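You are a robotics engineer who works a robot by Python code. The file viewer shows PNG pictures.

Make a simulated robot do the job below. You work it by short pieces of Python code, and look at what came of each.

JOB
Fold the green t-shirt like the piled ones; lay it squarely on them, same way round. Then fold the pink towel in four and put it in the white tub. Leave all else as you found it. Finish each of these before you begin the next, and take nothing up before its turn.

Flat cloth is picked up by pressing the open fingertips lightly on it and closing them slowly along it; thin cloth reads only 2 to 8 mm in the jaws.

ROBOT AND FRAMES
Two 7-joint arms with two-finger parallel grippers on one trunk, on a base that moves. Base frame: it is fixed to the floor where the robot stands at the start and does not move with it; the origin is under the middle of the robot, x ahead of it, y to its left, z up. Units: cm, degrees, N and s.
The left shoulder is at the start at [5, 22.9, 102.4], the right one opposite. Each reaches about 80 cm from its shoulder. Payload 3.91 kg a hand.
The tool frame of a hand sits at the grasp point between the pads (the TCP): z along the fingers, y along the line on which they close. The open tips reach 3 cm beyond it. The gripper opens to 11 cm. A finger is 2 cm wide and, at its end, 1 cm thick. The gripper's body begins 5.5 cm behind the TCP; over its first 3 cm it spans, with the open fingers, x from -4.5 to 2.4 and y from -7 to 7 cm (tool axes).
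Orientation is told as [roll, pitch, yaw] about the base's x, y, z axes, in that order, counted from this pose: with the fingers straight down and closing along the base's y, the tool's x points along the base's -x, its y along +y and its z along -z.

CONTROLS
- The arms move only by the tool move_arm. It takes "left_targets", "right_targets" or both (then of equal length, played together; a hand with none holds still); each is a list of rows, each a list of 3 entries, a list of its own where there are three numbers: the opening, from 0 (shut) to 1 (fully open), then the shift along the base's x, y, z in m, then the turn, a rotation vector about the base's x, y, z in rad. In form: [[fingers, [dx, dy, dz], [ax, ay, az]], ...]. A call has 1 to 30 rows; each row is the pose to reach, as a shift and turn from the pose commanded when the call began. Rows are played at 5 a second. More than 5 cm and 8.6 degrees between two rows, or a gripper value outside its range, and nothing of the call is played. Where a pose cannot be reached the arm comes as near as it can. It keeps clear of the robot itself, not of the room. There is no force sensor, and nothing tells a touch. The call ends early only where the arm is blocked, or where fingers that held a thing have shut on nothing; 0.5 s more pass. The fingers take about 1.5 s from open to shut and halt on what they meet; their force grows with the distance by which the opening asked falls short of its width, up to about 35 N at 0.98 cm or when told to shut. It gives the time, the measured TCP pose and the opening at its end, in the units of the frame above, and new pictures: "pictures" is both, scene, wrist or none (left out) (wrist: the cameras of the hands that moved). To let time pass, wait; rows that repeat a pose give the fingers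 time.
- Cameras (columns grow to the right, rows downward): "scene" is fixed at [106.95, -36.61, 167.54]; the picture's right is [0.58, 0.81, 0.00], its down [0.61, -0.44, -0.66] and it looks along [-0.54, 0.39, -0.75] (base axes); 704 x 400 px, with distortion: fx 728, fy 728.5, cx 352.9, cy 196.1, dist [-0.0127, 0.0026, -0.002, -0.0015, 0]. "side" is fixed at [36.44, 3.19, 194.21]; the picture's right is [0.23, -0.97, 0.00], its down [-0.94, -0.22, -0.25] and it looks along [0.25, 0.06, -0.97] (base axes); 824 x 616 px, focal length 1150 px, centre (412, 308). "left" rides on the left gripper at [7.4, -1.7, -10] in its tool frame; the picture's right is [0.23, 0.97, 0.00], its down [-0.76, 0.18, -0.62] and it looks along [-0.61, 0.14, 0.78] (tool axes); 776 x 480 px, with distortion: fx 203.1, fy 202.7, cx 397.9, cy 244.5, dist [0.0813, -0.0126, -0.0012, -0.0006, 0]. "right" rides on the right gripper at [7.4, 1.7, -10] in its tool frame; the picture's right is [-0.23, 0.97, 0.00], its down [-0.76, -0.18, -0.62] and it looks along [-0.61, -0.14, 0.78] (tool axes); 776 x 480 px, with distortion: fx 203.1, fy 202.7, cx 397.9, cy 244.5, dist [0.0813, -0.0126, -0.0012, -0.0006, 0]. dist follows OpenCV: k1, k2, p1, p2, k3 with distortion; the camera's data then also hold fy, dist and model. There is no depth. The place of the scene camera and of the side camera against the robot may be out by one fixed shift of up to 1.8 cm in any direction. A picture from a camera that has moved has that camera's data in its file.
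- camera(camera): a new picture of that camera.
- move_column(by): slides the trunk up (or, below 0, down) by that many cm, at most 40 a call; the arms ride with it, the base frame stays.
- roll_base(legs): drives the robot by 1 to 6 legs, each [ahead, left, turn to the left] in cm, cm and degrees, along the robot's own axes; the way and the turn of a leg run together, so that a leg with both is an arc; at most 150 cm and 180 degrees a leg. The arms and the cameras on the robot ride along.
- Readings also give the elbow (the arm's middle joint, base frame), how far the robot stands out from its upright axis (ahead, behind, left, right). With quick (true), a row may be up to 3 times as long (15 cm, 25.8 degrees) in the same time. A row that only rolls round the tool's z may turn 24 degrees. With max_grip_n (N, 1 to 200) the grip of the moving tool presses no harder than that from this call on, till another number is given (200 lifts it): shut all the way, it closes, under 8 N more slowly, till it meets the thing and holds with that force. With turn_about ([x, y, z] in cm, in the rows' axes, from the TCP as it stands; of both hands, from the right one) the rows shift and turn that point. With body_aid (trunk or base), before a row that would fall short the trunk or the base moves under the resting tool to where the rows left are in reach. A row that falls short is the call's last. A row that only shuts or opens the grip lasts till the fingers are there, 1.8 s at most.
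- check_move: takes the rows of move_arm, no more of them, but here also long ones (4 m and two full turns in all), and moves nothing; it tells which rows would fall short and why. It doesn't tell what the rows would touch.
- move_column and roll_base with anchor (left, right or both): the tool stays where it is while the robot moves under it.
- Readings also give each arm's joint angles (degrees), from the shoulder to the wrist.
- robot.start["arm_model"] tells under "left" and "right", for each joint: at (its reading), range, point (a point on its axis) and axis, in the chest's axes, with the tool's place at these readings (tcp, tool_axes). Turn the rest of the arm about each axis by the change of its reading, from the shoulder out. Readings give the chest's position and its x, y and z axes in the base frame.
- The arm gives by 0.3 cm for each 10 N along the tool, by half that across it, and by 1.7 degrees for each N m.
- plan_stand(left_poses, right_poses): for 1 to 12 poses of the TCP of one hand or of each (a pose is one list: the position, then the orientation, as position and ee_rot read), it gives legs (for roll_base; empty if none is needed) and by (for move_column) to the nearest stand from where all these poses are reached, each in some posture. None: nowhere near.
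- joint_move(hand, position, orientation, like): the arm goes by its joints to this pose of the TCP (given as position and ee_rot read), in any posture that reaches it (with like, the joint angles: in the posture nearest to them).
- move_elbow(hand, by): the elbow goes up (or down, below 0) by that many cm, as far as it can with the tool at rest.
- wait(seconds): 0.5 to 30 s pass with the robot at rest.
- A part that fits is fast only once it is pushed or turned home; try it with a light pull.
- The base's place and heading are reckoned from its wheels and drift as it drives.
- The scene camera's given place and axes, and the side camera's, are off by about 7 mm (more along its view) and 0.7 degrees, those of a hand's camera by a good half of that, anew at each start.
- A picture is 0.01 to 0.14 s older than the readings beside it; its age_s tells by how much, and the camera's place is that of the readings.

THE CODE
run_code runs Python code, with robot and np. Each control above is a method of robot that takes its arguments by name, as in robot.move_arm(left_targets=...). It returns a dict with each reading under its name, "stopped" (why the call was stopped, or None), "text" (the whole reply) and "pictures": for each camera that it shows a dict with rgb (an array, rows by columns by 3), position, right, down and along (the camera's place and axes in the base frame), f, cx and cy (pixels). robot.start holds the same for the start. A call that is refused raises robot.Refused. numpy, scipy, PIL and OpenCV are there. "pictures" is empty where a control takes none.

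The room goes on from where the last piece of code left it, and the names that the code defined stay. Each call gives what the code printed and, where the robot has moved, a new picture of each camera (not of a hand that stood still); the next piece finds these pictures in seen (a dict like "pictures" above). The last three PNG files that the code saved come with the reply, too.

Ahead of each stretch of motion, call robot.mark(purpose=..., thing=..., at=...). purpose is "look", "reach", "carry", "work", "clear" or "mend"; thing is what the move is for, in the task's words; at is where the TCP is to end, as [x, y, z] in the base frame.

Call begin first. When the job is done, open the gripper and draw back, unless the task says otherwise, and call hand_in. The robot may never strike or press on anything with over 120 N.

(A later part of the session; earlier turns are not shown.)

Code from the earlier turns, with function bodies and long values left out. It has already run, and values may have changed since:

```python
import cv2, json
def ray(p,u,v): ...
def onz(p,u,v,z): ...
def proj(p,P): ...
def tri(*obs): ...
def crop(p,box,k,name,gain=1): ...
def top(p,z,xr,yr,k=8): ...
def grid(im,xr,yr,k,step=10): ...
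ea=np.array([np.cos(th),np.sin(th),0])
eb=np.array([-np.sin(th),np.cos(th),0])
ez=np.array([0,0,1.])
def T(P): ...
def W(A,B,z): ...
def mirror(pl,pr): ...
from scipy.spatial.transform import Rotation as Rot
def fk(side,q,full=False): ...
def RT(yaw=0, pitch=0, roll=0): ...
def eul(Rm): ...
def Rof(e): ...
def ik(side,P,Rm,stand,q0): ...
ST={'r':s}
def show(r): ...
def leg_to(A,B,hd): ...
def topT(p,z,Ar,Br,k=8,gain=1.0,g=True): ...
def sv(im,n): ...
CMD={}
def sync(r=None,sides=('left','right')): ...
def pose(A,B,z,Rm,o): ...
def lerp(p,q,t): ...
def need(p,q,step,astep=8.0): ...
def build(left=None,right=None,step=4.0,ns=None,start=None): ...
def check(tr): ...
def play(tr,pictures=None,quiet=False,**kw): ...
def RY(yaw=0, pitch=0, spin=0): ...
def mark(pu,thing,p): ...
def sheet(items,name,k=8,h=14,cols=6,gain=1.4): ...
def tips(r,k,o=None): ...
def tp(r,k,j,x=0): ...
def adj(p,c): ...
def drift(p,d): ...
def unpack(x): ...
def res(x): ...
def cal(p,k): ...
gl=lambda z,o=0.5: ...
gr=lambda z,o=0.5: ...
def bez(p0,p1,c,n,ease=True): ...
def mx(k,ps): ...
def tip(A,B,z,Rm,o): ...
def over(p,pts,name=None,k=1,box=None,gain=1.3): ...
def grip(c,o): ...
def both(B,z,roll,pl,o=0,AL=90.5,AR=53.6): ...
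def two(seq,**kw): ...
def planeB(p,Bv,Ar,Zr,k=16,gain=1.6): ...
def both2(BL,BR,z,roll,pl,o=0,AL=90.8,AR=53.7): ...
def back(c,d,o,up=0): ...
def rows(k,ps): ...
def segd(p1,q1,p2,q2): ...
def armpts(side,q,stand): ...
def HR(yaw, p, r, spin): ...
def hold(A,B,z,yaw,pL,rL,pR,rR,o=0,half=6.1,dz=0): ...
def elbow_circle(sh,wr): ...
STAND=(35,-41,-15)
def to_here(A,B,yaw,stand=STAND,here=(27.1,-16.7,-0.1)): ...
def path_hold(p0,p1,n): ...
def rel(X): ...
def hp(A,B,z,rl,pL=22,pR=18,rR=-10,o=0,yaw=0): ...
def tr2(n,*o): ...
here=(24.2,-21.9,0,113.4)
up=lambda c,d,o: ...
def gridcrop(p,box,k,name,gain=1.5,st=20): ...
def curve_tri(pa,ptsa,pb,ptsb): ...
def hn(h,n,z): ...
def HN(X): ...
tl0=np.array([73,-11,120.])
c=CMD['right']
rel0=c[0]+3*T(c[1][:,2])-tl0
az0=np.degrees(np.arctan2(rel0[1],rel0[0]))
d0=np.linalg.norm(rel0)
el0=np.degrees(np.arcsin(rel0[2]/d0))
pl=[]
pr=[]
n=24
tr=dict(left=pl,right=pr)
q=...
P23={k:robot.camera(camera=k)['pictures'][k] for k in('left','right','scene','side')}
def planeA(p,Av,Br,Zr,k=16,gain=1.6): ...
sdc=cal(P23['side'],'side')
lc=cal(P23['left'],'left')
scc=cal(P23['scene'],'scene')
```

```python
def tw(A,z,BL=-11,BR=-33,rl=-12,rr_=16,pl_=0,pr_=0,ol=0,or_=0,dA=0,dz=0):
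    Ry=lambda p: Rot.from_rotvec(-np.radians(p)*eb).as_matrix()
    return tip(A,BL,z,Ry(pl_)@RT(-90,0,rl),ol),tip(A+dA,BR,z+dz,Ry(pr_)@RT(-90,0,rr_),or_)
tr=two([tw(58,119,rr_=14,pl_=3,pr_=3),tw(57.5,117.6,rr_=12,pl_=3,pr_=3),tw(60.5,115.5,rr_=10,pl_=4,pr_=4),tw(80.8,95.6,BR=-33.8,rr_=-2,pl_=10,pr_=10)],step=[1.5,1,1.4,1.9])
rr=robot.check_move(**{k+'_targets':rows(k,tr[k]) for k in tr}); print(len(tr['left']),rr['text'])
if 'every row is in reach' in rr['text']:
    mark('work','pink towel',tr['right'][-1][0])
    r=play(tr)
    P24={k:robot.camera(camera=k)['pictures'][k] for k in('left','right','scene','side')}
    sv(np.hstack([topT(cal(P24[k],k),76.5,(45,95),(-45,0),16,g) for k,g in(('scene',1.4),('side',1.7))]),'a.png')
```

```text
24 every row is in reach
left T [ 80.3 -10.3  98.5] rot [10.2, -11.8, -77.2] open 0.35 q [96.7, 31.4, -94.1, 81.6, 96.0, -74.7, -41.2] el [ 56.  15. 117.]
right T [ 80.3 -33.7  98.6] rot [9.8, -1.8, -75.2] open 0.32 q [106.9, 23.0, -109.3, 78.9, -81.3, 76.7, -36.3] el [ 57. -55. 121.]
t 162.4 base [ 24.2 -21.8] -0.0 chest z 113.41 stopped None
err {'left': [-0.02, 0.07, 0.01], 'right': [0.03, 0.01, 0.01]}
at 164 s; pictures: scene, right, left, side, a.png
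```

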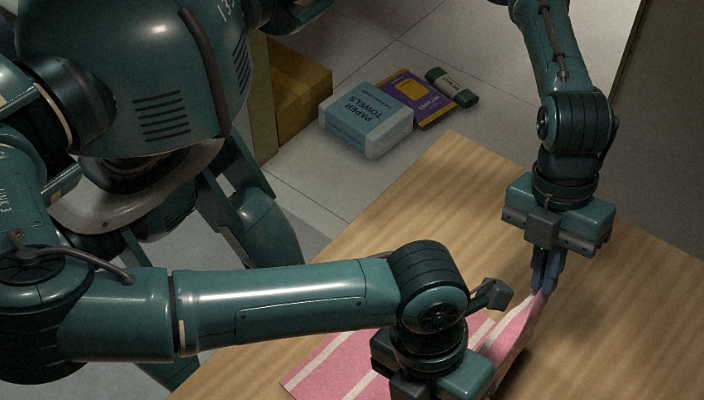

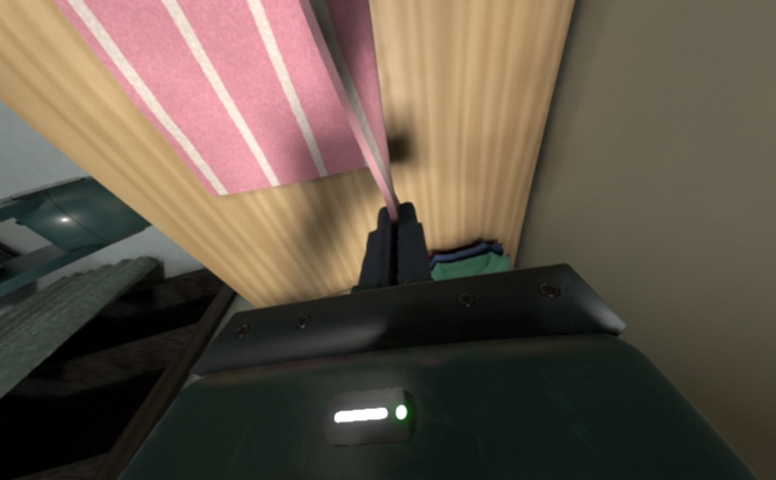

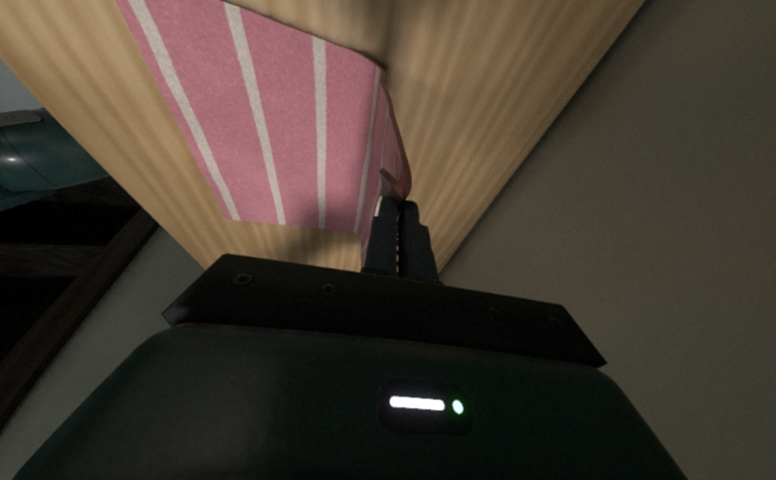

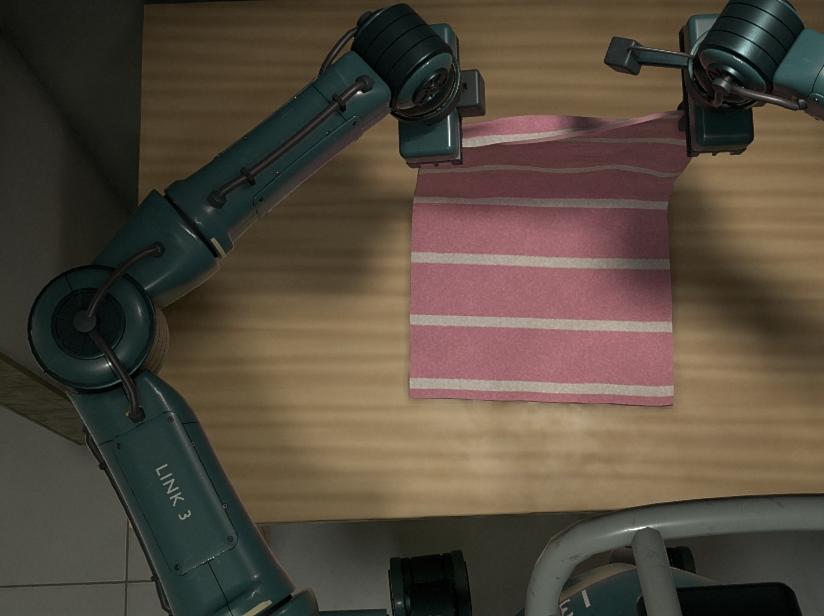

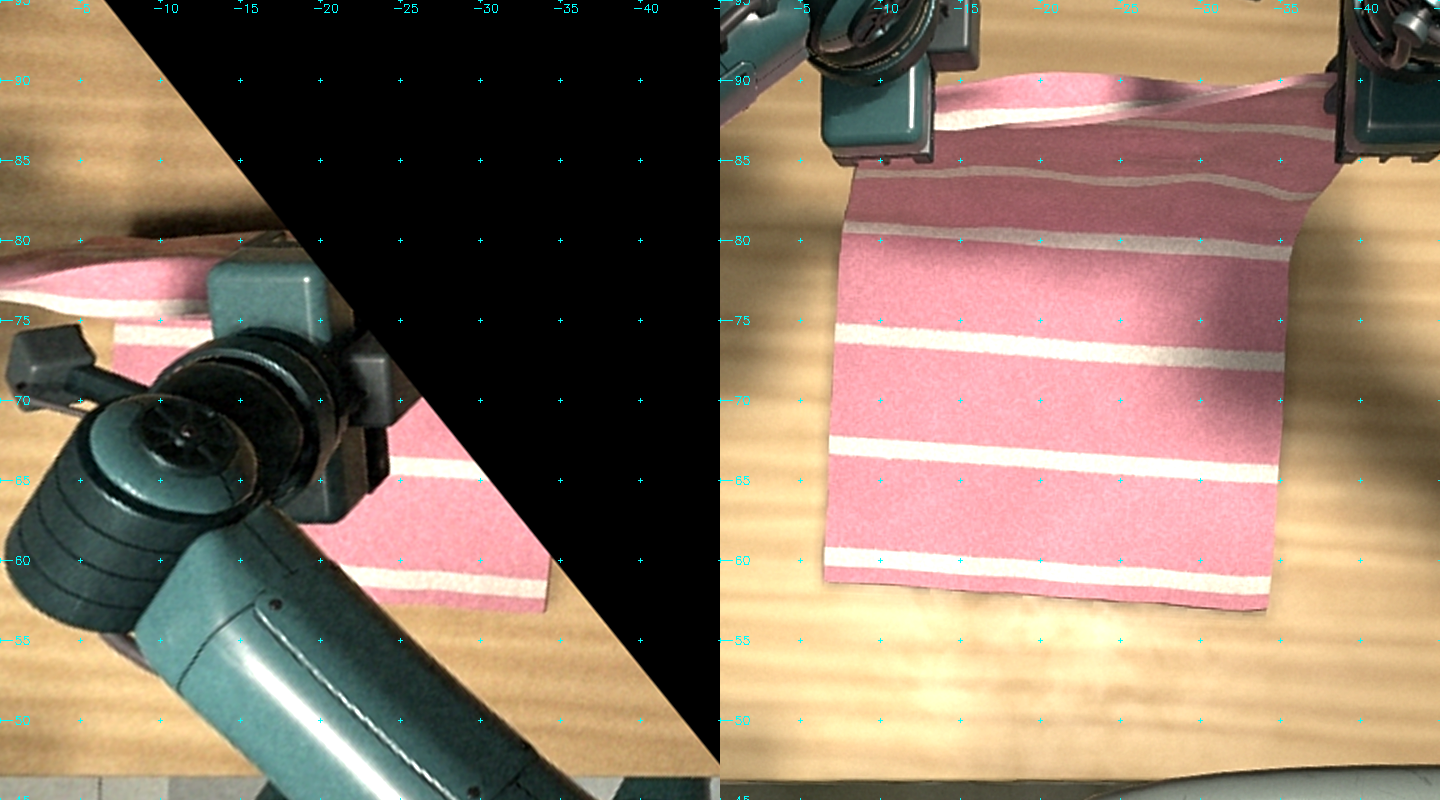

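```python
print('corner by right cam',T(onz(cal(P24['right'],'right'),220,195.5,76.5)).round(1),'left cam',T(onz(cal(P24['left'],'left'),232,220,76.5)).round(1),'side',T(onz(cal(P24['side'],'side'),673,405,76.5)).round(1))
tr=two([tw(72,86.5,BL=-10.1,BR=-33.0,rr_=-4,pl_=5,pr_=18,dA=-.7),tw(63.5,79.8,BL=-9.3,BR=-32.3,rr_=-5,pl_=0,pr_=28,dA=-1.3)],step=1.7)
fut=two([tw(61.3,78.2,BL=-9.1,BR=-32.1,rr_=-5,pl_=0,pr_=32,dA=-1.4)],start={k:v[-1] for k,v in tr.items()})
rr=robot.check_move(**{k+'_targets':rows(k,tr[k]+fut[k]) for k in tr}); print(len(tr['left']),rr['text'])
if 'every row is in reach' in rr['text']:
    r=play(tr)
    P25={k:robot.camera(camera=k)['pictures'][k] for k in('left','right','scene','side')}
    sv(np.hstack([topT(cal(P25[k],k),76.7,(45,90),(-42,0),16,g) for k,g in(('scene',1.4),('side',1.7))]),'a.png')
```

```text
corner by right cam [ 57.6 -34.3  76.5] left cam [ 57.8 -33.9  76.5] side [ 56.9 -34.2  76.5]
15 every row is in reach
left T [63.5 -8.6 82.8] rot [0.2, -12.1, -75.2] open 0.35 q [83.9, 45.5, -105.8, 113.3, 82.2, -62.0, -21.8] el [ 52.  22. 110.]
right T [ 60.8 -31.9  82.4] rot [28.2, -4.2, -77.4] open 0.32 q [95.0, 22.3, -126.8, 127.4, -134.5, 76.0, 29.9] el [ 58. -55. 115.]
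t 167.2 base [ 24.2 -21.8] -0.0 chest z 113.35 stopped None
err {'left': [-0.04, 0.08, 0.06], 'right': [-0.03, 0.09, 0.0]}
at 167 s; pictures: scene, right, left, side, a.png
```

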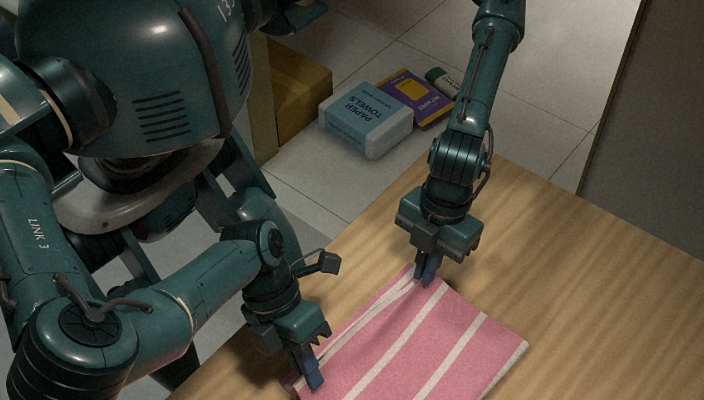

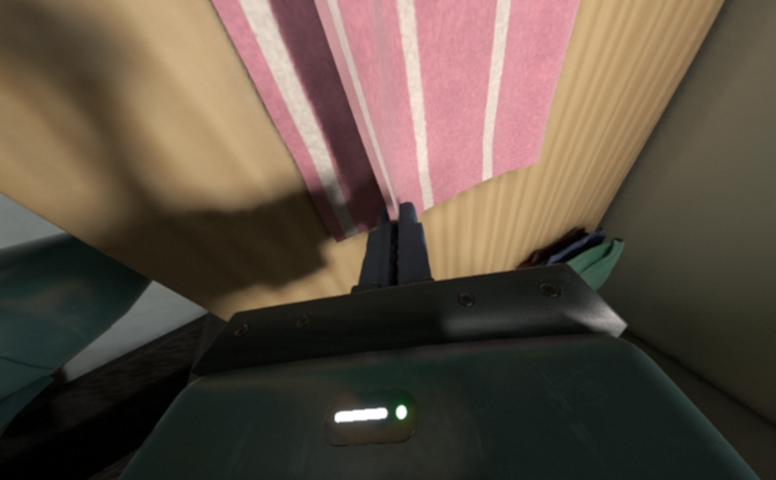

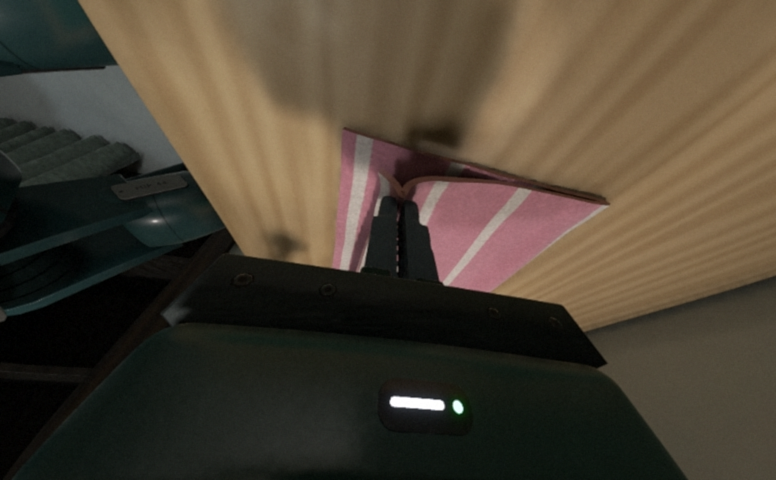

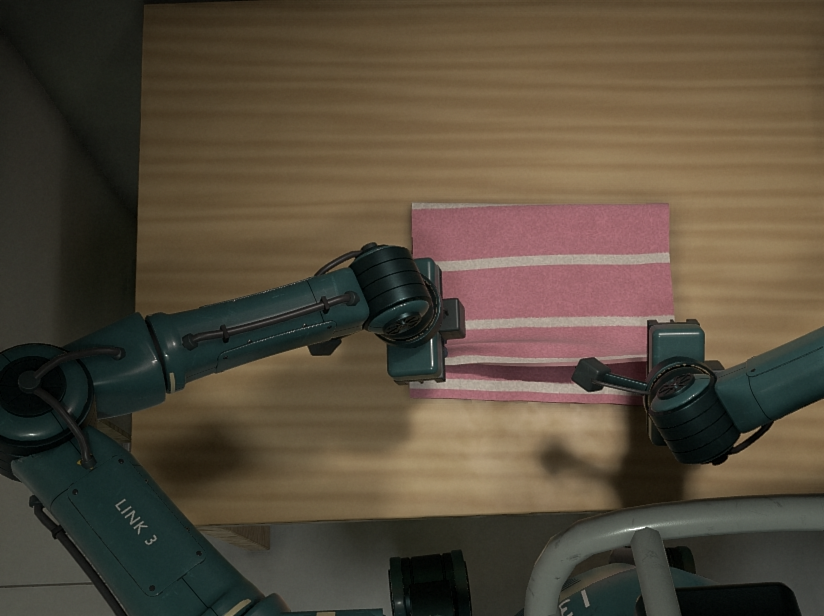

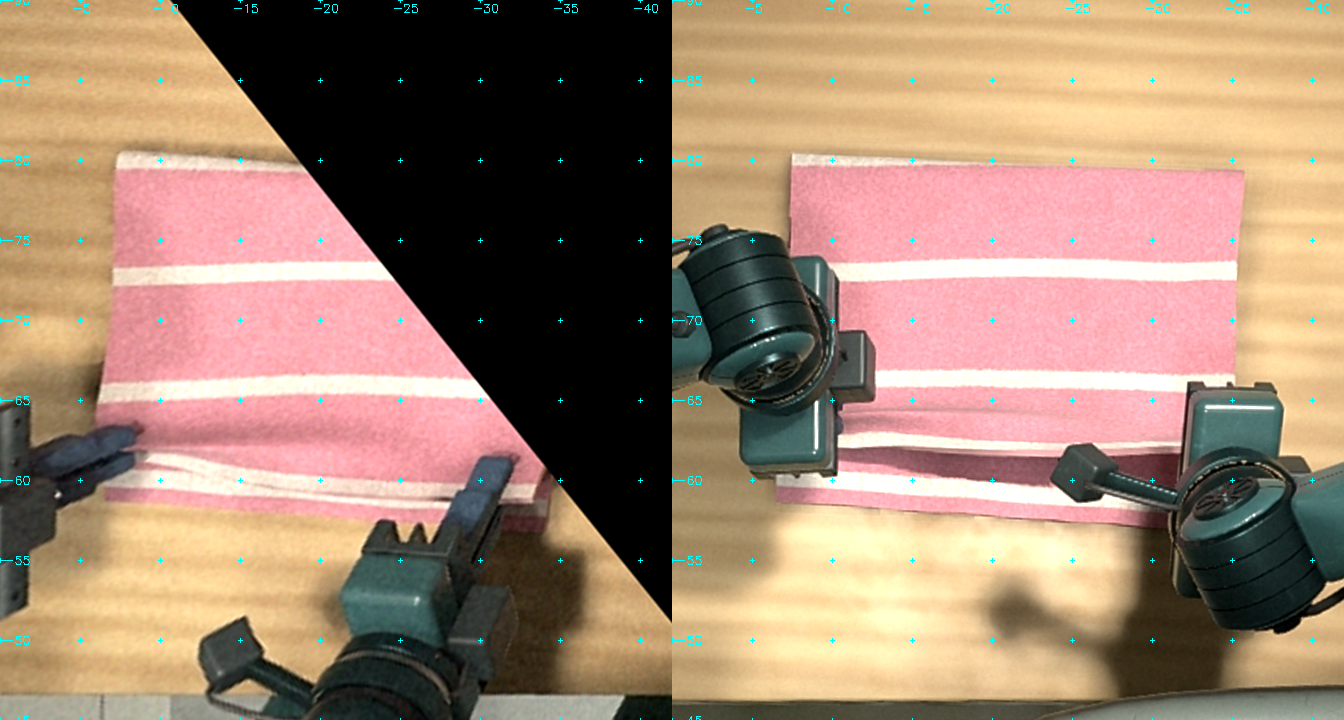

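```python
P26={}
for c in ['side','scene','left','right']:
    P26[c]=robot.camera(camera=c)['pictures'][c]
cs=cal(P26['side'],'side')
sv(topT(cs,77.0,(48,90),(-46,4),16,1.0),'a.png')
sv(P26['left']['rgb'],'l.png');sv(P26['right']['rgb'],'r.png')
```

```text
at 167 s; pictures: a.png, l.png, r.png
```

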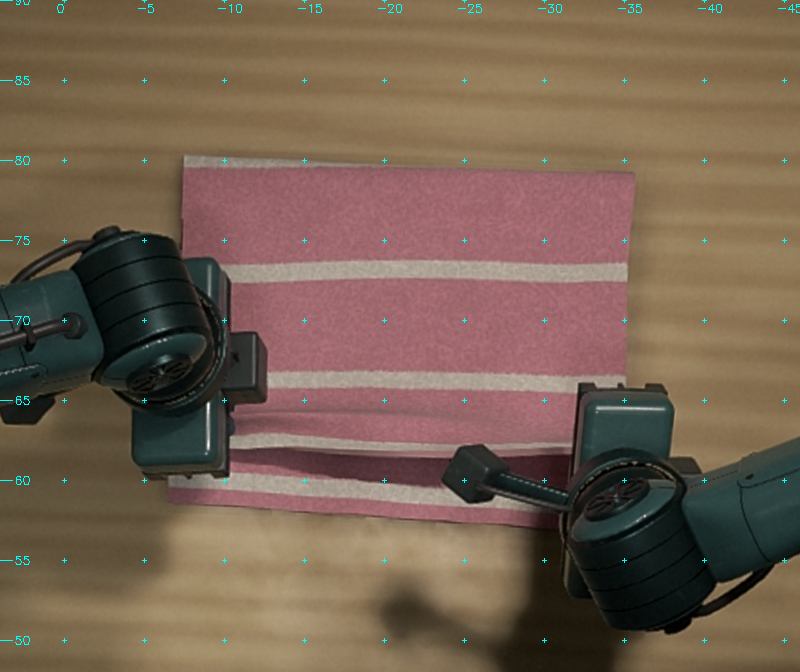

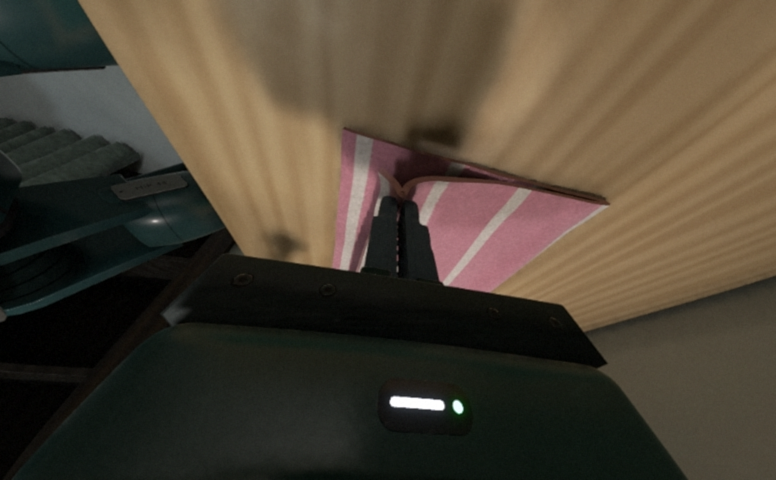

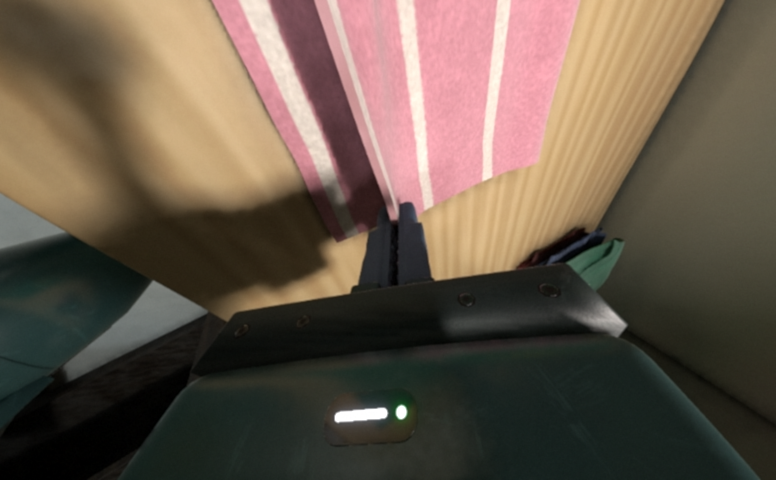

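```python
mark('work','pink towel',(61.8,-9.1,81))
tr=two([tw(61.8,78.2,BL=-9.1,BR=-32.1,rr_=-5,pl_=0,pr_=32,dA=-1.6)],ns=[3])
r=play(tr,pictures='both')
P26={c:r['pictures'][c] for c in r['pictures']}
if 'side' not in P26: P26['side']=robot.camera(camera='side')['pictures']['side']
cs=cal(P26['side'],'side')
sv(topT(cs,77.0,(48,90),(-46,4),16,1.0),'a.png')
crop(P26['left'],(260,80,660,330),2.5,'l.png',1.3);crop(P26['right'],(220,60,620,310),2.5,'r.png')
```

```text
left T [61.8 -8.4 81.2] rot [0.2, -12.1, -75.3] open 0.35 q [81.9, 46.4, -107.2, 115.5, 78.3, -60.4, -19.4] el [ 51.  22. 110.]
right T [ 58.6 -31.8  80.8] rot [32.0, -3.8, -77.5] open 0.32 q [91.2, 19.2, -130.0, 129.7, -142.8, 81.1, 37.9] el [ 59. -54. 113.]
t 168.3 base [ 24.2 -21.8] -0.0 chest z 113.4 stopped None
err {'left': [-0.02, 0.05, 0.05], 'right': [-0.0, 0.07, 0.05]}
at 168 s; pictures: scene, right, left, side, a.png, l.png, r.png
```

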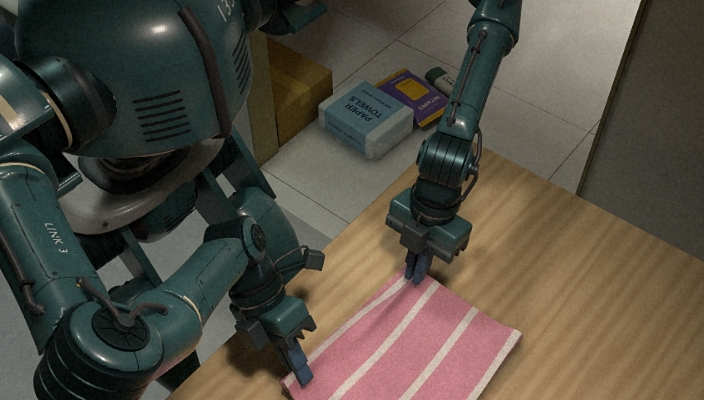

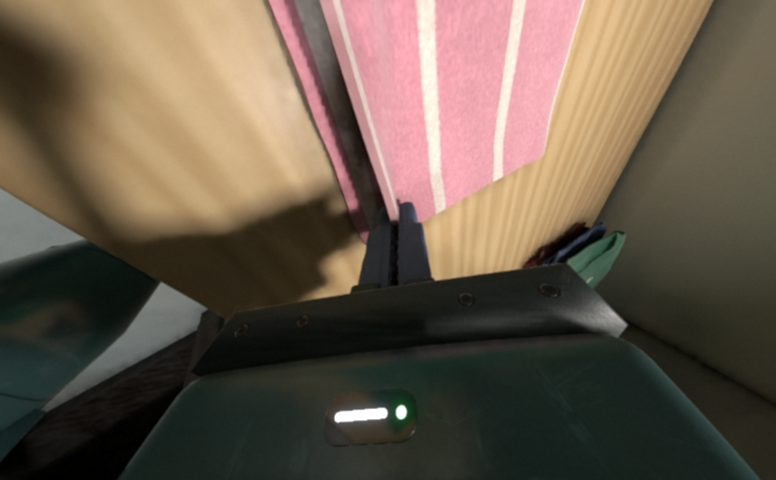

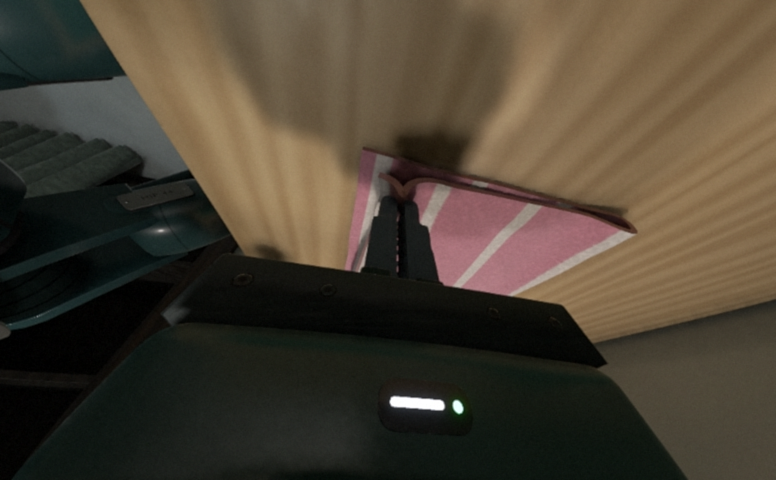

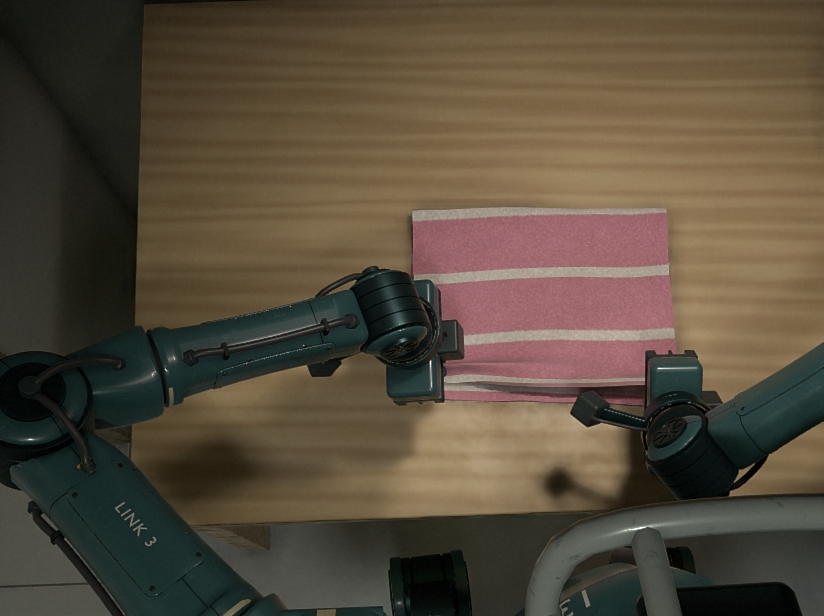

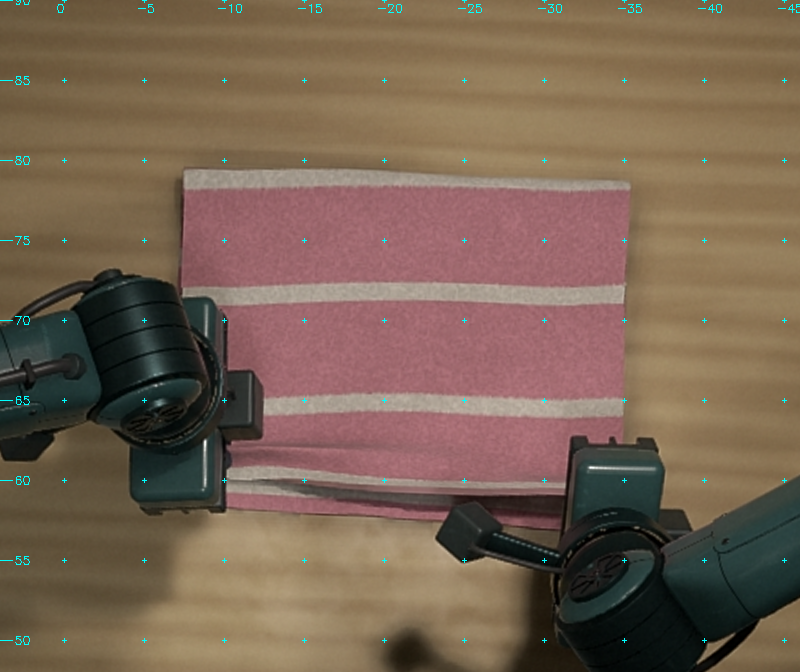

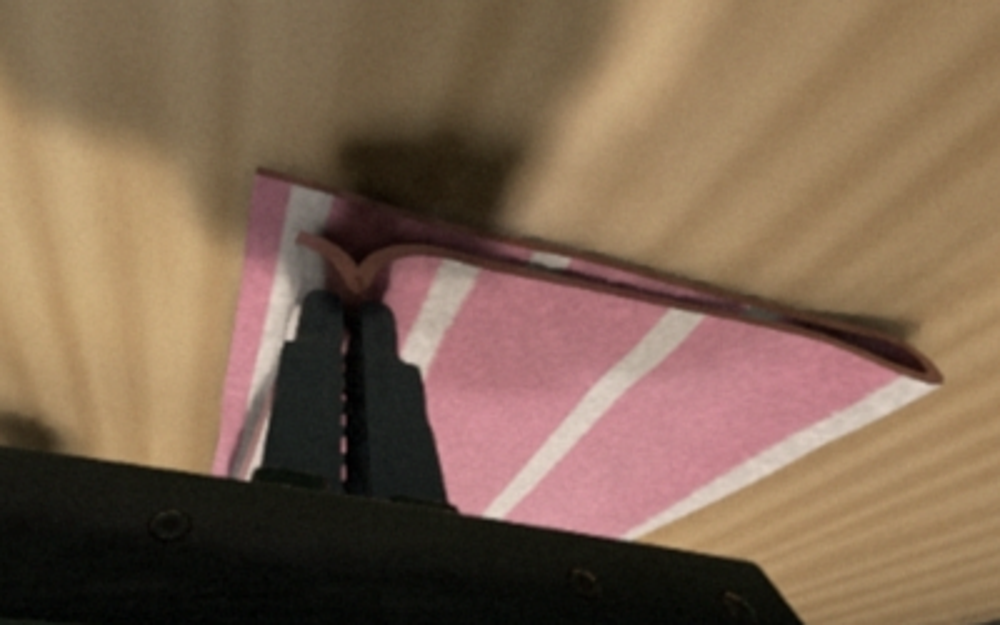

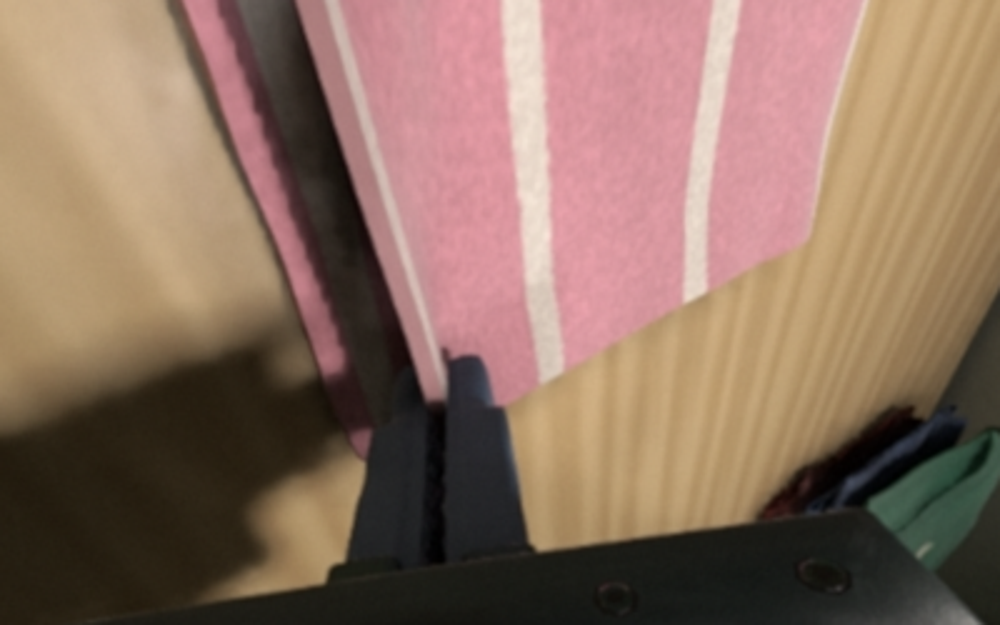

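```python
print(STAND)
qL0=np.array(ST['r']['left_joint angles']);qR0=np.array(ST['r']['right_joint angles'])
def evalpose(L,R,stand,qL,qR,pr=True):
    qL,eL,_=ik('left',W(*L[0]),L[1],stand,qL); qR,eR,_=ik('right',W(*R[0]),R[1],stand,qR)
    a=armpts('left',qL,stand); b=armpts('right',qR,stand)
    c,rad,d=elbow_circle(b['sh'],b['wr']); dl=np.linalg.norm(a['wr']-a['sh'])
    u=(b['wr']-b['sh'])/d; worst=c[1]-rad*np.sqrt(1-u[1]**2) if c is not None else 0
    res=dict(eL=round(eL,1),eR=round(eR,1),dL=round(dl,1),dR=round(d,1),worstB=round(worst,1),ff=round(segd(a['el'],a['wr'],b['el'],b['wr']),1),fh=round(segd(a['wr'],a['tcp'],b['el'],b['wr']),1))
    if pr: print(res,'qL',qL.round(0),'qR',qR.round(0),'elL',a['el'].round(0),'elR',b['el'].round(0))
    return qL,qR,res
def h2(An,Af,Bn,Bf,z,roll=0,pL=0,pR=0,o=0,spinR=180,dz=0):
    return tip(An,Bn,z,RT(0,pL,roll),o),tip(Af,Bf,z+dz,RT(spinR,pR,roll),o)
for spinR in (180,0):
    print('spin',spinR)
    qL=qL0.copy();qR=qR0.copy()
    # walk there
    a,b=CMD['left'],CMD['right']; L,R=h2(61,77.2,-21,-21.6,76.3,spinR=spinR)
    for t in np.linspace(.2,1,5): qL,qR,_=evalpose(lerp(a,L,t),lerp(b,R,t),here,qL,qR,t==1)
    for stand in [(22,-35,-30,113.4),(8,-43,-10,113.4),(16,-40,-20,113.4),(18,-36,-30,113.4),(20,-38,-25,113.4)]:
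        print(stand); ql,qr=qL,qR
        for k in [h2(55,71.2,-70,-70,100,-10,spinR=spinR),h2(55,71.2,-76,-76,90,-15,spinR=spinR),h2(55,71.2,-64.5,-64.5,78,-22,spinR=spinR)]:
            ql,qr,_=evalpose(*k,stand,ql,qr)
```

```text
at64(44.8), 'dR': np.float64(58.3), 'worstB': np.float64(-66.0), 'ff': np.float64(7.0), 'fh': np.float64(7.0)} qL [ 69.  12. -93.  93.  59. -64. 115.] qR [  79.  -10. -106.   43. -107.   82.   28.] elL [ 65. -28. 102.] elR [ 44. -66. 107.]
(8, -43, -10, 113.4)
{'eL': 0.5, 'eR': 1.4, 'dL': np.float64(58.9), 'dR': np.float64(61.1), 'worstB': 0, 'ff': np.float64(2.2), 'fh': np.float64(0.6)} qL [100. -20. -90.  39. 102. -86.  69.] qR [ 98.  -6. -90.   8. -99.  97.   3.] elL [ 42. -38. 118.] elR [ 40. -66. 118.]
{'eL': 3.4, 'eR': 1.1, 'dL': np.float64(58.3), 'dR': np.float64(61.1), 'worstB': 0, 'ff': np.float64(2.8), 'fh': np.float64(2.8)} qL [ 87. -20. -90.  43.  92. -71.  72.] qR [  88.   -3.  -93.    8. -103.   87.    1.] elL [ 43. -39. 112.] elR [ 40. -68. 112.]
{'eL': 0.0, 'eR': 3.1, 'dL': np.float64(53.8), 'dR': np.float64(61.1), 'worstB': 0, 'ff': np.float64(4.6), 'fh': np.float64(4.6)} qL [ 75.   0. -96.  64.  85. -57.  73.] qR [  76.  -15. -101.    8. -106.   79.   17.] elL [ 46. -28. 105.] elR [ 39. -62. 106.]
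(16, -40, -20, 113.4)
{'eL': 0.0, 'eR': 0.0, 'dL': np.float64(53.7), 'dR': np.float64(59.0), 'worstB': np.float64(-72.7), 'ff': np.float64(4.0), 'fh': np.float64(3.4)} qL [ 93.  -9. -78.  65.  87. -92.  93.] qR [ 99.   2. -92.  38. -92.  99.  15.] elL [ 55. -37. 116.] elR [ 42. -73. 118.]
{'eL': 0.0, 'eR': 0.0, 'dL': np.float64(56.7), 'dR': np.float64(58.8), 'worstB': np.float64(-75.1), 'ff': np.float64(3.0), 'fh': np.float64(3.0)} qL [ 84. -17. -84.  51.  81. -77.  88.] qR [ 91.   6. -98.  39. -98.  89.  14.] elL [ 52. -40. 110.] elR [ 42. -75. 113.]
{'eL': 0.0, 'eR': 0.0, 'dL': np.float64(47.2), 'dR': np.float64(60.6), 'worstB': np.float64(-63.6), 'ff': np.float64(5.8), 'fh': np.float64(5.8)} qL [ 69.  11. -91.  86.  66. -62.  98.] qR [  77.  -15. -105.   22. -105.   82.   23.] elL [ 57. -26. 102.] elR [ 43. -63. 106.]
(18, -36, -30, 113.4)
{'eL': 0.0, 'eR': 0.2, 'dL': np.float64(52.7), 'dR': np.float64(61.1), 'worstB': 0, 'ff': np.float64(1.9), 'fh': np.float64(2.5)} qL [ 93.  -3. -78.  68.  87. -92. 101.] qR [ 99. -18. -93.   8. -93.  96.  -5.] elL [ 59. -37. 116.] elR [ 41. -62. 118.]
{'eL': 0.0, 'eR': 0.3, 'dL': np.float64(55.9), 'dR': np.float64(61.1), 'worstB': 0, 'ff': np.float64(1.5), 'fh': np.float64(3.2)} qL [ 84. -11. -84.  55.  80. -77.  96.] qR [ 88. -15. -98.   8. -98.  85.  -7.] elL [ 56. -40. 110.] elR [ 41. -64. 112.]
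{'eL': 0.0, 'eR': 1.3, 'dL': np.float64(45.7), 'dR': np.float64(60.7), 'worstB': np.float64(-61.2), 'ff': np.float64(4.5), 'fh': np.float64(4.5)} qL [ 69.  16. -91.  91.  63. -63. 108.] qR [  74.  -20.  -90.   22. -122.   82.   17.] elL [ 62. -27. 102.] elR [ 41. -61. 105.]
(20, -38, -25, 113.4)
{'eL': 0.0, 'eR': 0.0, 'dL': np.float64(51.9), 'dR': np.float64(57.2), 'worstB': np.float64(-74.3), 'ff': np.float64(4.7), 'fh': np.float64(4.1)} qL [ 93.  -6. -78.  71.  87. -92. 103.] qR [100.   5. -92.  49. -92.  99.  18.] elL [ 60. -37. 115.] elR [ 42. -74. 119.]
{'eL': 0.0, 'eR': 0.0, 'dL': np.float64(55.1), 'dR': np.float64(57.2), 'worstB': np.float64(-76.3), 'ff': np.float64(3.6), 'fh': np.float64(3.6)} qL [ 83. -14. -85.  59.  79. -78.  98.] qR [ 91.   8. -98.  49. -99.  89.  16.] elL [ 57. -40. 110.] elR [ 42. -76. 114.]
{'eL': 0.0, 'eR': 0.0, 'dL': np.float64(44.9), 'dR': np.float64(58.5), 'worstB': np.float64(-67.4), 'ff': np.float64(7.6), 'fh': np.float64(7.6)} qL [ 69.  12. -93.  93.  62. -63. 109.] qR [  79.   -9. -105.   41. -107.   83.   31.] elL [ 62. -27. 102.] elR [ 45. -67. 107.]
spin 0
{'eL': 0.0, 'eR': 0.0, 'dL': np.float64(41.5), 'dR': np.float64(55.4), 'worstB': np.float64(-44.7), 'ff': np.float64(13.6), 'fh': np.float64(13.6)} qL [ 72.  17. -99. 102.  70. -80.  88.] qR [  86.    0. -116.   57.  -79.   66. -124.] elL [ 58.   8. 104.] elR [ 60. -43. 110.]
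(22, -35, -30, 113.4)
{'eL': 0.0, 'eR': 0.0, 'dL': np.float64(52.1), 'dR': np.float64(57.6), 'worstB': np.float64(-71.9), 'ff': np.float64(2.8), 'fh': np.float64(2.8)} qL [ 93.  -6. -78.  70.  86. -92. 107.] qR [ 107.    1. -109.   47.  -75.   91. -167.] elL [ 62. -37. 116.] elR [ 42. -71. 122.]
{'eL': 0.0, 'eR': 0.0, 'dL': np.float64(55.4), 'dR': np.float64(57.8), 'worstB': np.float64(-73.6), 'ff': np.float64(3.2), 'fh': np.float64(3.2)} qL [ 84. -14. -85.  57.  79. -78. 101.] qR [  97.    3. -113.   45.  -84.   82. -169.] elL [ 59. -40. 110.] elR [ 42. -73. 116.]
{'eL': 0.0, 'eR': 0.0, 'dL': np.float64(44.8), 'dR': np.float64(58.3), 'worstB': np.float64(-66.0), 'ff': np.float64(7.7), 'fh': np.float64(7.7)} qL [ 69.  12. -93.  93.  59. -64. 115.] qR [  85.  -12. -120.   43.  -92.   76. -151.] elL [ 65. -28. 102.] elR [ 45. -65. 110.]
(8, -43, -10, 113.4)
{'eL': 0.5, 'eR': 1.9, 'dL': np.float64(58.9), 'dR': np.float64(60.7), 'worstB': np.float64(-70.0), 'ff': np.float64(3.0), 'fh': np.float64(2.0)} qL [100. -20. -90.  39. 102. -86.  69.] qR [  99.    0.  -98.   22.  -90.   96. -169.] elL [ 42. -38. 118.] elR [ 39. -70. 118.]
{'eL': 3.4, 'eR': 1.8, 'dL': np.float64(58.3), 'dR': np.float64(60.4), 'worstB': np.float64(-72.8), 'ff': np.float64(5.0), 'fh': np.float64(5.0)} qL [ 87. -20. -90.  43.  92. -71.  72.] qR [  91.    5. -106.   25.  -90.   85. -169.] elL [ 43. -39. 112.] elR [ 39. -73. 114.]
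{'eL': 0.0, 'eR': 3.1, 'dL': np.float64(53.8), 'dR': np.float64(61.1), 'worstB': 0, 'ff': np.float64(4.6), 'fh': np.float64(4.6)} qL [ 75.   0. -96.  64.  85. -57.  73.] qR [  77.  -15. -111.    8.  -97.   78. -163.] elL [ 46. -28. 105.] elR [ 39. -62. 106.]
(16, -40, -20, 113.4)
{'eL': 0.0, 'eR': 0.0, 'dL': np.float64(53.7), 'dR': np.float64(59.0), 'worstB': np.float64(-72.7), 'ff': np.float64(3.3), 'fh': np.float64(3.2)} qL [ 93.  -9. -78.  65.  87. -92.  93.] qR [ 105.    0. -110.   38.  -75.   92. -166.] elL [ 55. -37. 116.] elR [ 42. -72. 121.]
{'eL': 0.0, 'eR': 0.0, 'dL': np.float64(56.7), 'dR': np.float64(58.8), 'worstB': np.float64(-75.1), 'ff': np.float64(3.4), 'fh': np.float64(3.4)} qL [ 84. -17. -84.  51.  81. -77.  88.] qR [  96.    4. -116.   39.  -81.   83. -166.] elL [ 52. -40. 110.] elR [ 42. -74. 116.]
{'eL': 0.0, 'eR': 0.0, 'dL': np.float64(47.2), 'dR': np.float64(60.6), 'worstB': np.float64(-63.6), 'ff': np.float64(6.1), 'fh': np.float64(6.1)} qL [ 69.  11. -91.  86.  66. -62.  98.] qR [  81.  -17. -122.   22.  -87.   78. -157.] elL [ 57. -26. 102.] elR [ 43. -63. 108.]
(18, -36, -30, 113.4)
{'eL': 0.0, 'eR': 1.9, 'dL': np.float64(52.7), 'dR': np.float64(59.4), 'worstB': np.float64(-69.2), 'ff': np.float64(2.1), 'fh': np.float64(1.1)} qL [ 93.  -3. -78.  68.  87. -92. 101.] qR [ 100.   -6.  -95.   35.  -90.   95. -169.] elL [ 59. -37. 116.] elR [ 40. -69. 119.]
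{'eL': 0.0, 'eR': 2.3, 'dL': np.float64(55.9), 'dR': np.float64(59.1), 'worstB': np.float64(-71.5), 'ff': np.float64(1.8), 'fh': np.float64(1.8)} qL [ 84. -11. -84.  55.  80. -77.  96.] qR [  93.   -2. -108.   37.  -90.   83. -169.] elL [ 56. -40. 110.] elR [ 39. -71. 115.]
{'eL': 0.0, 'eR': 1.3, 'dL': np.float64(45.7), 'dR': np.float64(60.7), 'worstB': np.float64(-61.2), 'ff': np.float64(4.5), 'fh': np.float64(4.5)} qL [ 69.  16. -91.  91.  63. -63. 108.] qR [  74.  -20.  -90.   22. -122.   82. -163.] elL [ 62. -27. 102.] elR [ 41. -61. 105.]
(20, -38, -25, 113.4)
{'eL': 0.0, 'eR': 0.0, 'dL': np.float64(51.9), 'dR': np.float64(57.2), 'worstB': np.float64(-74.3), 'ff': np.float64(3.9), 'fh': np.float64(3.9)} qL [ 93.  -6. -78.  71.  87. -92. 103.] qR [ 107.    3. -110.   49.  -75.   91. -163.] elL [ 60. -37. 115.] elR [ 42. -73. 122.]
{'eL': 0.0, 'eR': 0.0, 'dL': np.float64(55.1), 'dR': np.float64(57.2), 'worstB': np.float64(-76.3), 'ff': np.float64(4.2), 'fh': np.float64(4.2)} qL [ 83. -14. -85.  59.  79. -78.  98.] qR [  98.    6. -116.   49.  -82.   81. -164.] elL [ 57. -40. 110.] elR [ 42. -75. 117.]
{'eL': 0.0, 'eR': 0.0, 'dL': np.float64(44.9), 'dR': np.float64(58.5), 'worstB': np.float64(-67.4), 'ff': np.float64(8.3), 'fh': np.float64(8.3)} qL [ 69.  12. -93.  93.  62. -63. 109.] qR [  85.  -12. -122.   41.  -89.   77. -149.] elL [ 62. -27. 102.] elR [ 45. -66. 110.]
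at 168 s; pictures: none, as the robot has not moved
```

```python
def h2(An,Af,Bn,Bf,z,roll=0,pn=5,pf=0,o=0,dz=0):
    # left = far, right = near, both cameras facing away from the robot
    return tip(Af,Bf,z+dz,RT(-180,pf,roll),o),tip(An,Bn,z,RT(-180,pn,roll),o)
def evalpose(L,R,stand,qL,qR,pr=True):
    qL,eL,_=ik('left',W(*L[0]),L[1],stand,qL); qR,eR,_=ik('right',W(*R[0]),R[1],stand,qR)
    a=armpts('left',qL,stand); b=armpts('right',qR,stand)
    c,rad,d=elbow_circle(b['sh'],b['wr']); dl=np.linalg.norm(a['wr']-a['sh'])
    u=(b['wr']-b['sh'])/d; worst=c[1]-rad*np.sqrt(1-u[1]**2) if c is not None else 0
    res=dict(eL=eL,eR=eR,dL=dl,dR=d,worstB=worst,ff=segd(a['el'],a['wr'],b['el'],b['wr']),fh=segd(b['wr'],b['tcp'],a['el'],a['wr']))
    res={k:round(float(v),1) for k,v in res.items()}
    if pr: print(' '.join(f'{k}={v}' for k,v in res.items()),'qL',qL.round(0),'qR',qR.round(0),'elL',a['el'].round(0),'elR',b['el'].round(0))
    return qL,qR,res
qL=qL0.copy();qR=qR0.copy()
a,b=CMD['left'],CMD['right']; L,R=h2(61,77.2,-20.5,-21.2,76.3)
for t in np.linspace(.2,1,5): qL,qR,_=evalpose(lerp(a,L,t),lerp(b,R,t),here,qL,qR,t==1)
qL,qR,_=evalpose(*h2(61,77.2,-20.5,-21.2,99),here,qL,qR)
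for stand in [(24.2,-28,-50,113.4),(23,-31,-50,113.4),(24,-31,-45,113.4),(23,-29,-55,113.4),(25,-33,-42,113.4)]:
    print(stand); ql,qr=qL,qR
    for k in [h2(55,71.2,-70,-70,99,-10),h2(55,71.2,-76,-76,89,-18),h2(55,71.2,-65,-65,78,-22)]:
        ql,qr,_=evalpose(*k,stand,ql,qr)
print([l for l in robot.start['text'].split('\n') if 'stands' in l])
```

```text
eL=0.0 eR=0.0 dL=55.0 dR=41.4 worstB=-50.4 ff=14.4 fh=14.4 qL [  80.    4. -105.   59.   90.  -72. -124.] qR [  72.   13.  -99.  102. -115.   81.   93.] elL [ 60.   1. 108.] elR [ 58. -50. 104.]
eL=0.0 eR=0.0 dL=53.4 dR=39.2 worstB=-50.6 ff=14.3 fh=14.2 qL [ 102.    8.  -94.   66.  102.  -92. -122.] qR [ 93.  13. -79. 108. -89. 101.  94.] elL [ 60.   3. 119.] elR [ 60. -50. 115.]
(24.2, -28, -50, 113.4)
eL=0.0 eR=0.0 dL=56.1 dR=48.0 worstB=-73.9 ff=18.1 fh=18.0 qL [100.  15. -95.  54. 100. -83. -91.] qR [ 96.  16. -85.  84. -96.  96.  17.] elL [ 69. -36. 119.] elR [ 24. -74. 117.]
eL=0.0 eR=0.0 dL=58.4 dR=48.9 worstB=-74.4 ff=17.9 fh=17.9 qL [ 89.   7. -96.  42.  96. -67. -96.] qR [  88.   17.  -94.   81. -110.   85.   15.] elL [ 66. -40. 113.] elR [ 24. -74. 112.]
eL=0.0 eR=0.0 dL=49.9 dR=46.9 worstB=-70.9 ff=18.1 fh=18.1 qL [  80.   32. -102.   78.   81.  -50.  -79.] qR [  77.    7. -102.   87. -124.   84.   36.] elL [ 73. -28. 108.] elR [ 28. -71. 106.]
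(23, -31, -50, 113.4)
eL=0.0 eR=0.0 dL=54.1 dR=48.0 worstB=-75.9 ff=18.1 fh=18.1 qL [101.  22. -96.  63.  99. -83. -89.] qR [ 96.  12. -85.  84. -96.  96.  21.] elL [ 70. -36. 119.] elR [ 25. -76. 117.]
eL=0.0 eR=0.0 dL=56.3 dR=48.7 worstB=-76.5 ff=18.0 fh=18.0 qL [ 89.  15. -97.  53.  94. -66. -92.] qR [  89.   14.  -95.   82. -109.   86.   19.] elL [ 68. -39. 113.] elR [ 24. -77. 112.]
eL=0.0 eR=0.0 dL=48.2 dR=47.5 worstB=-72.3 ff=18.1 fh=18.1 qL [  80.   37. -102.   83.   80.  -49.  -80.] qR [  77.    2. -103.   86. -123.   85.   39.] elL [ 73. -28. 108.] elR [ 29. -72. 106.]
(24, -31, -45, 113.4)
eL=0.0 eR=0.0 dL=55.6 dR=45.1 worstB=-78.1 ff=18.1 fh=18.0 qL [100.  13. -95.  56. 100. -83. -91.] qR [ 95.  21. -84.  92. -96.  98.  25.] elL [ 69. -36. 119.] elR [ 26. -78. 116.]
eL=0.0 eR=0.0 dL=57.9 dR=45.8 worstB=-78.8 ff=17.9 fh=17.9 qL [ 89.   5. -96.  45.  96. -67. -96.] qR [  88.   23.  -94.   91. -110.   88.   23.] elL [ 66. -40. 113.] elR [ 25. -79. 112.]
eL=0.0 eR=0.0 dL=49.6 dR=44.8 worstB=-74.5 ff=18.1 fh=18.1 qL [  80.   29. -102.   79.   81.  -50.  -81.] qR [  76.   10. -102.   93. -124.   88.   43.] elL [ 73. -28. 108.] elR [ 30. -74. 106.]
(23, -29, -55, 113.4)
eL=0.0 eR=0.0 dL=53.8 dR=50.6 worstB=-72.2 ff=18.1 fh=18.1 qL [101.  26. -96.  64.  99. -83. -87.] qR [ 96.   6. -85.  76. -96.  94.  14.] elL [ 71. -36. 119.] elR [ 24. -72. 117.]
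eL=0.0 eR=0.0 dL=56.1 dR=51.5 worstB=-72.7 ff=18.1 fh=18.1 qL [ 90.  20. -97.  55.  94. -66. -91.] qR [  89.    7.  -95.   73. -109.   83.   12.] elL [ 69. -39. 113.] elR [ 23. -73. 112.]
eL=0.0 eR=0.0 dL=47.8 dR=49.5 worstB=-69.1 ff=18.1 fh=18.1 qL [  80.   42. -102.   85.   79.  -49.  -78.] qR [  78.   -2. -104.   79. -122.   82.   33.] elL [ 74. -29. 109.] elR [ 27. -69. 106.]
(25, -33, -42, 113.4)
eL=0.0 eR=0.0 dL=54.6 dR=42.3 worstB=-81.0 ff=18.1 fh=18.1 qL [100.  12. -95.  61. 100. -83. -89.] qR [ 95.  25. -83. 100. -95.  99.  32.] elL [ 70. -36. 119.] elR [ 27. -81. 116.]
eL=0.0 eR=0.0 dL=56.9 dR=42.9 worstB=-81.8 ff=18.0 fh=18.0 qL [ 89.   5. -97.  50.  95. -66. -93.] qR [  88.   28.  -93.   98. -111.   90.   28.] elL [ 68. -39. 113.] elR [ 26. -82. 112.]
eL=0.0 eR=0.0 dL=48.6 dR=42.6 worstB=-77.0 ff=18.1 fh=18.1 qL [  80.   28. -103.   82.   79.  -50.  -80.] qR [  76.   13. -102.   99. -125.   91.   48.] elL [ 73. -28. 108.] elR [ 32. -77. 105.]
['stands out: [55.0, 30.0, 52.0, 47.0]']
at 168 s; pictures: none, as the robot has not moved
```

```python
a=tw(62.7,77.8,BL=-9.1,BR=-32.1,rr_=-5,pl_=0,pr_=32,dA=-2.5,dz=0.2)
b=(grip(a[0],0.2),grip(a[1],0.18))
mark('work','pink towel',(62.7,-9.1,80.8))
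play(two([a],ns=[1]),quiet=True)
c=(up(b[0],4,0.28),back(b[1],4.5,0.2,0))
d=(tip(68,-11,88,RT(-118,0,-7),0.42),tip(56,-29.5,88,RT(-118,20,-3),0.36))
mark('clear','pink towel',(68,-11,91))
tr=two([b,c,d],ns=[1,2,4]); print(mx('left',tr['left']),mx('right',tr['right']))
r=play(tr,pictures='both')
P26={c:r['pictures'][c] for c in r['pictures']}
if 'side' not in P26: P26['side']=robot.camera(camera='side')['pictures']['side']
cs=cal(P26['side'],'side')
sv(topT(cs,77.0,(48,90),(-46,4),16,1.0),'a.png')
sv(topT(cal(P26['left'],'left'),76.8,(48,90),(-46,4),16,1.2),'l.png');sv(topT(cal(P26['right'],'right'),76.8,(48,90),(-46,4),16,1.0),'r.png')
```

```text
(np.float64(2.12), np.float64(7.1)) (np.float64(2.25), np.float64(7.2))
left T [ 68.  -10.5  91. ] rot [3.2, -6.1, -103.5] open 4.62 q [93.7, 37.5, -101.1, 105.0, 93.5, -74.4, -51.9] el [ 55.  18. 115.]
right T [ 54.9 -29.4  90.9] rot [19.0, 6.6, -101.4] open 4.03 q [96.2, 24.4, -106.5, 137.3, -113.6, 87.2, 52.9] el [ 58. -56. 116.]
t 171.2 base [ 24.2 -21.8] -0.0 chest z 113.44 stopped None
err {'left': [0.01, 0.09, 0.04], 'right': [-0.08, -0.0, 0.09]}
at 171 s; pictures: scene, right, left, side, a.png, l.png, r.png
```

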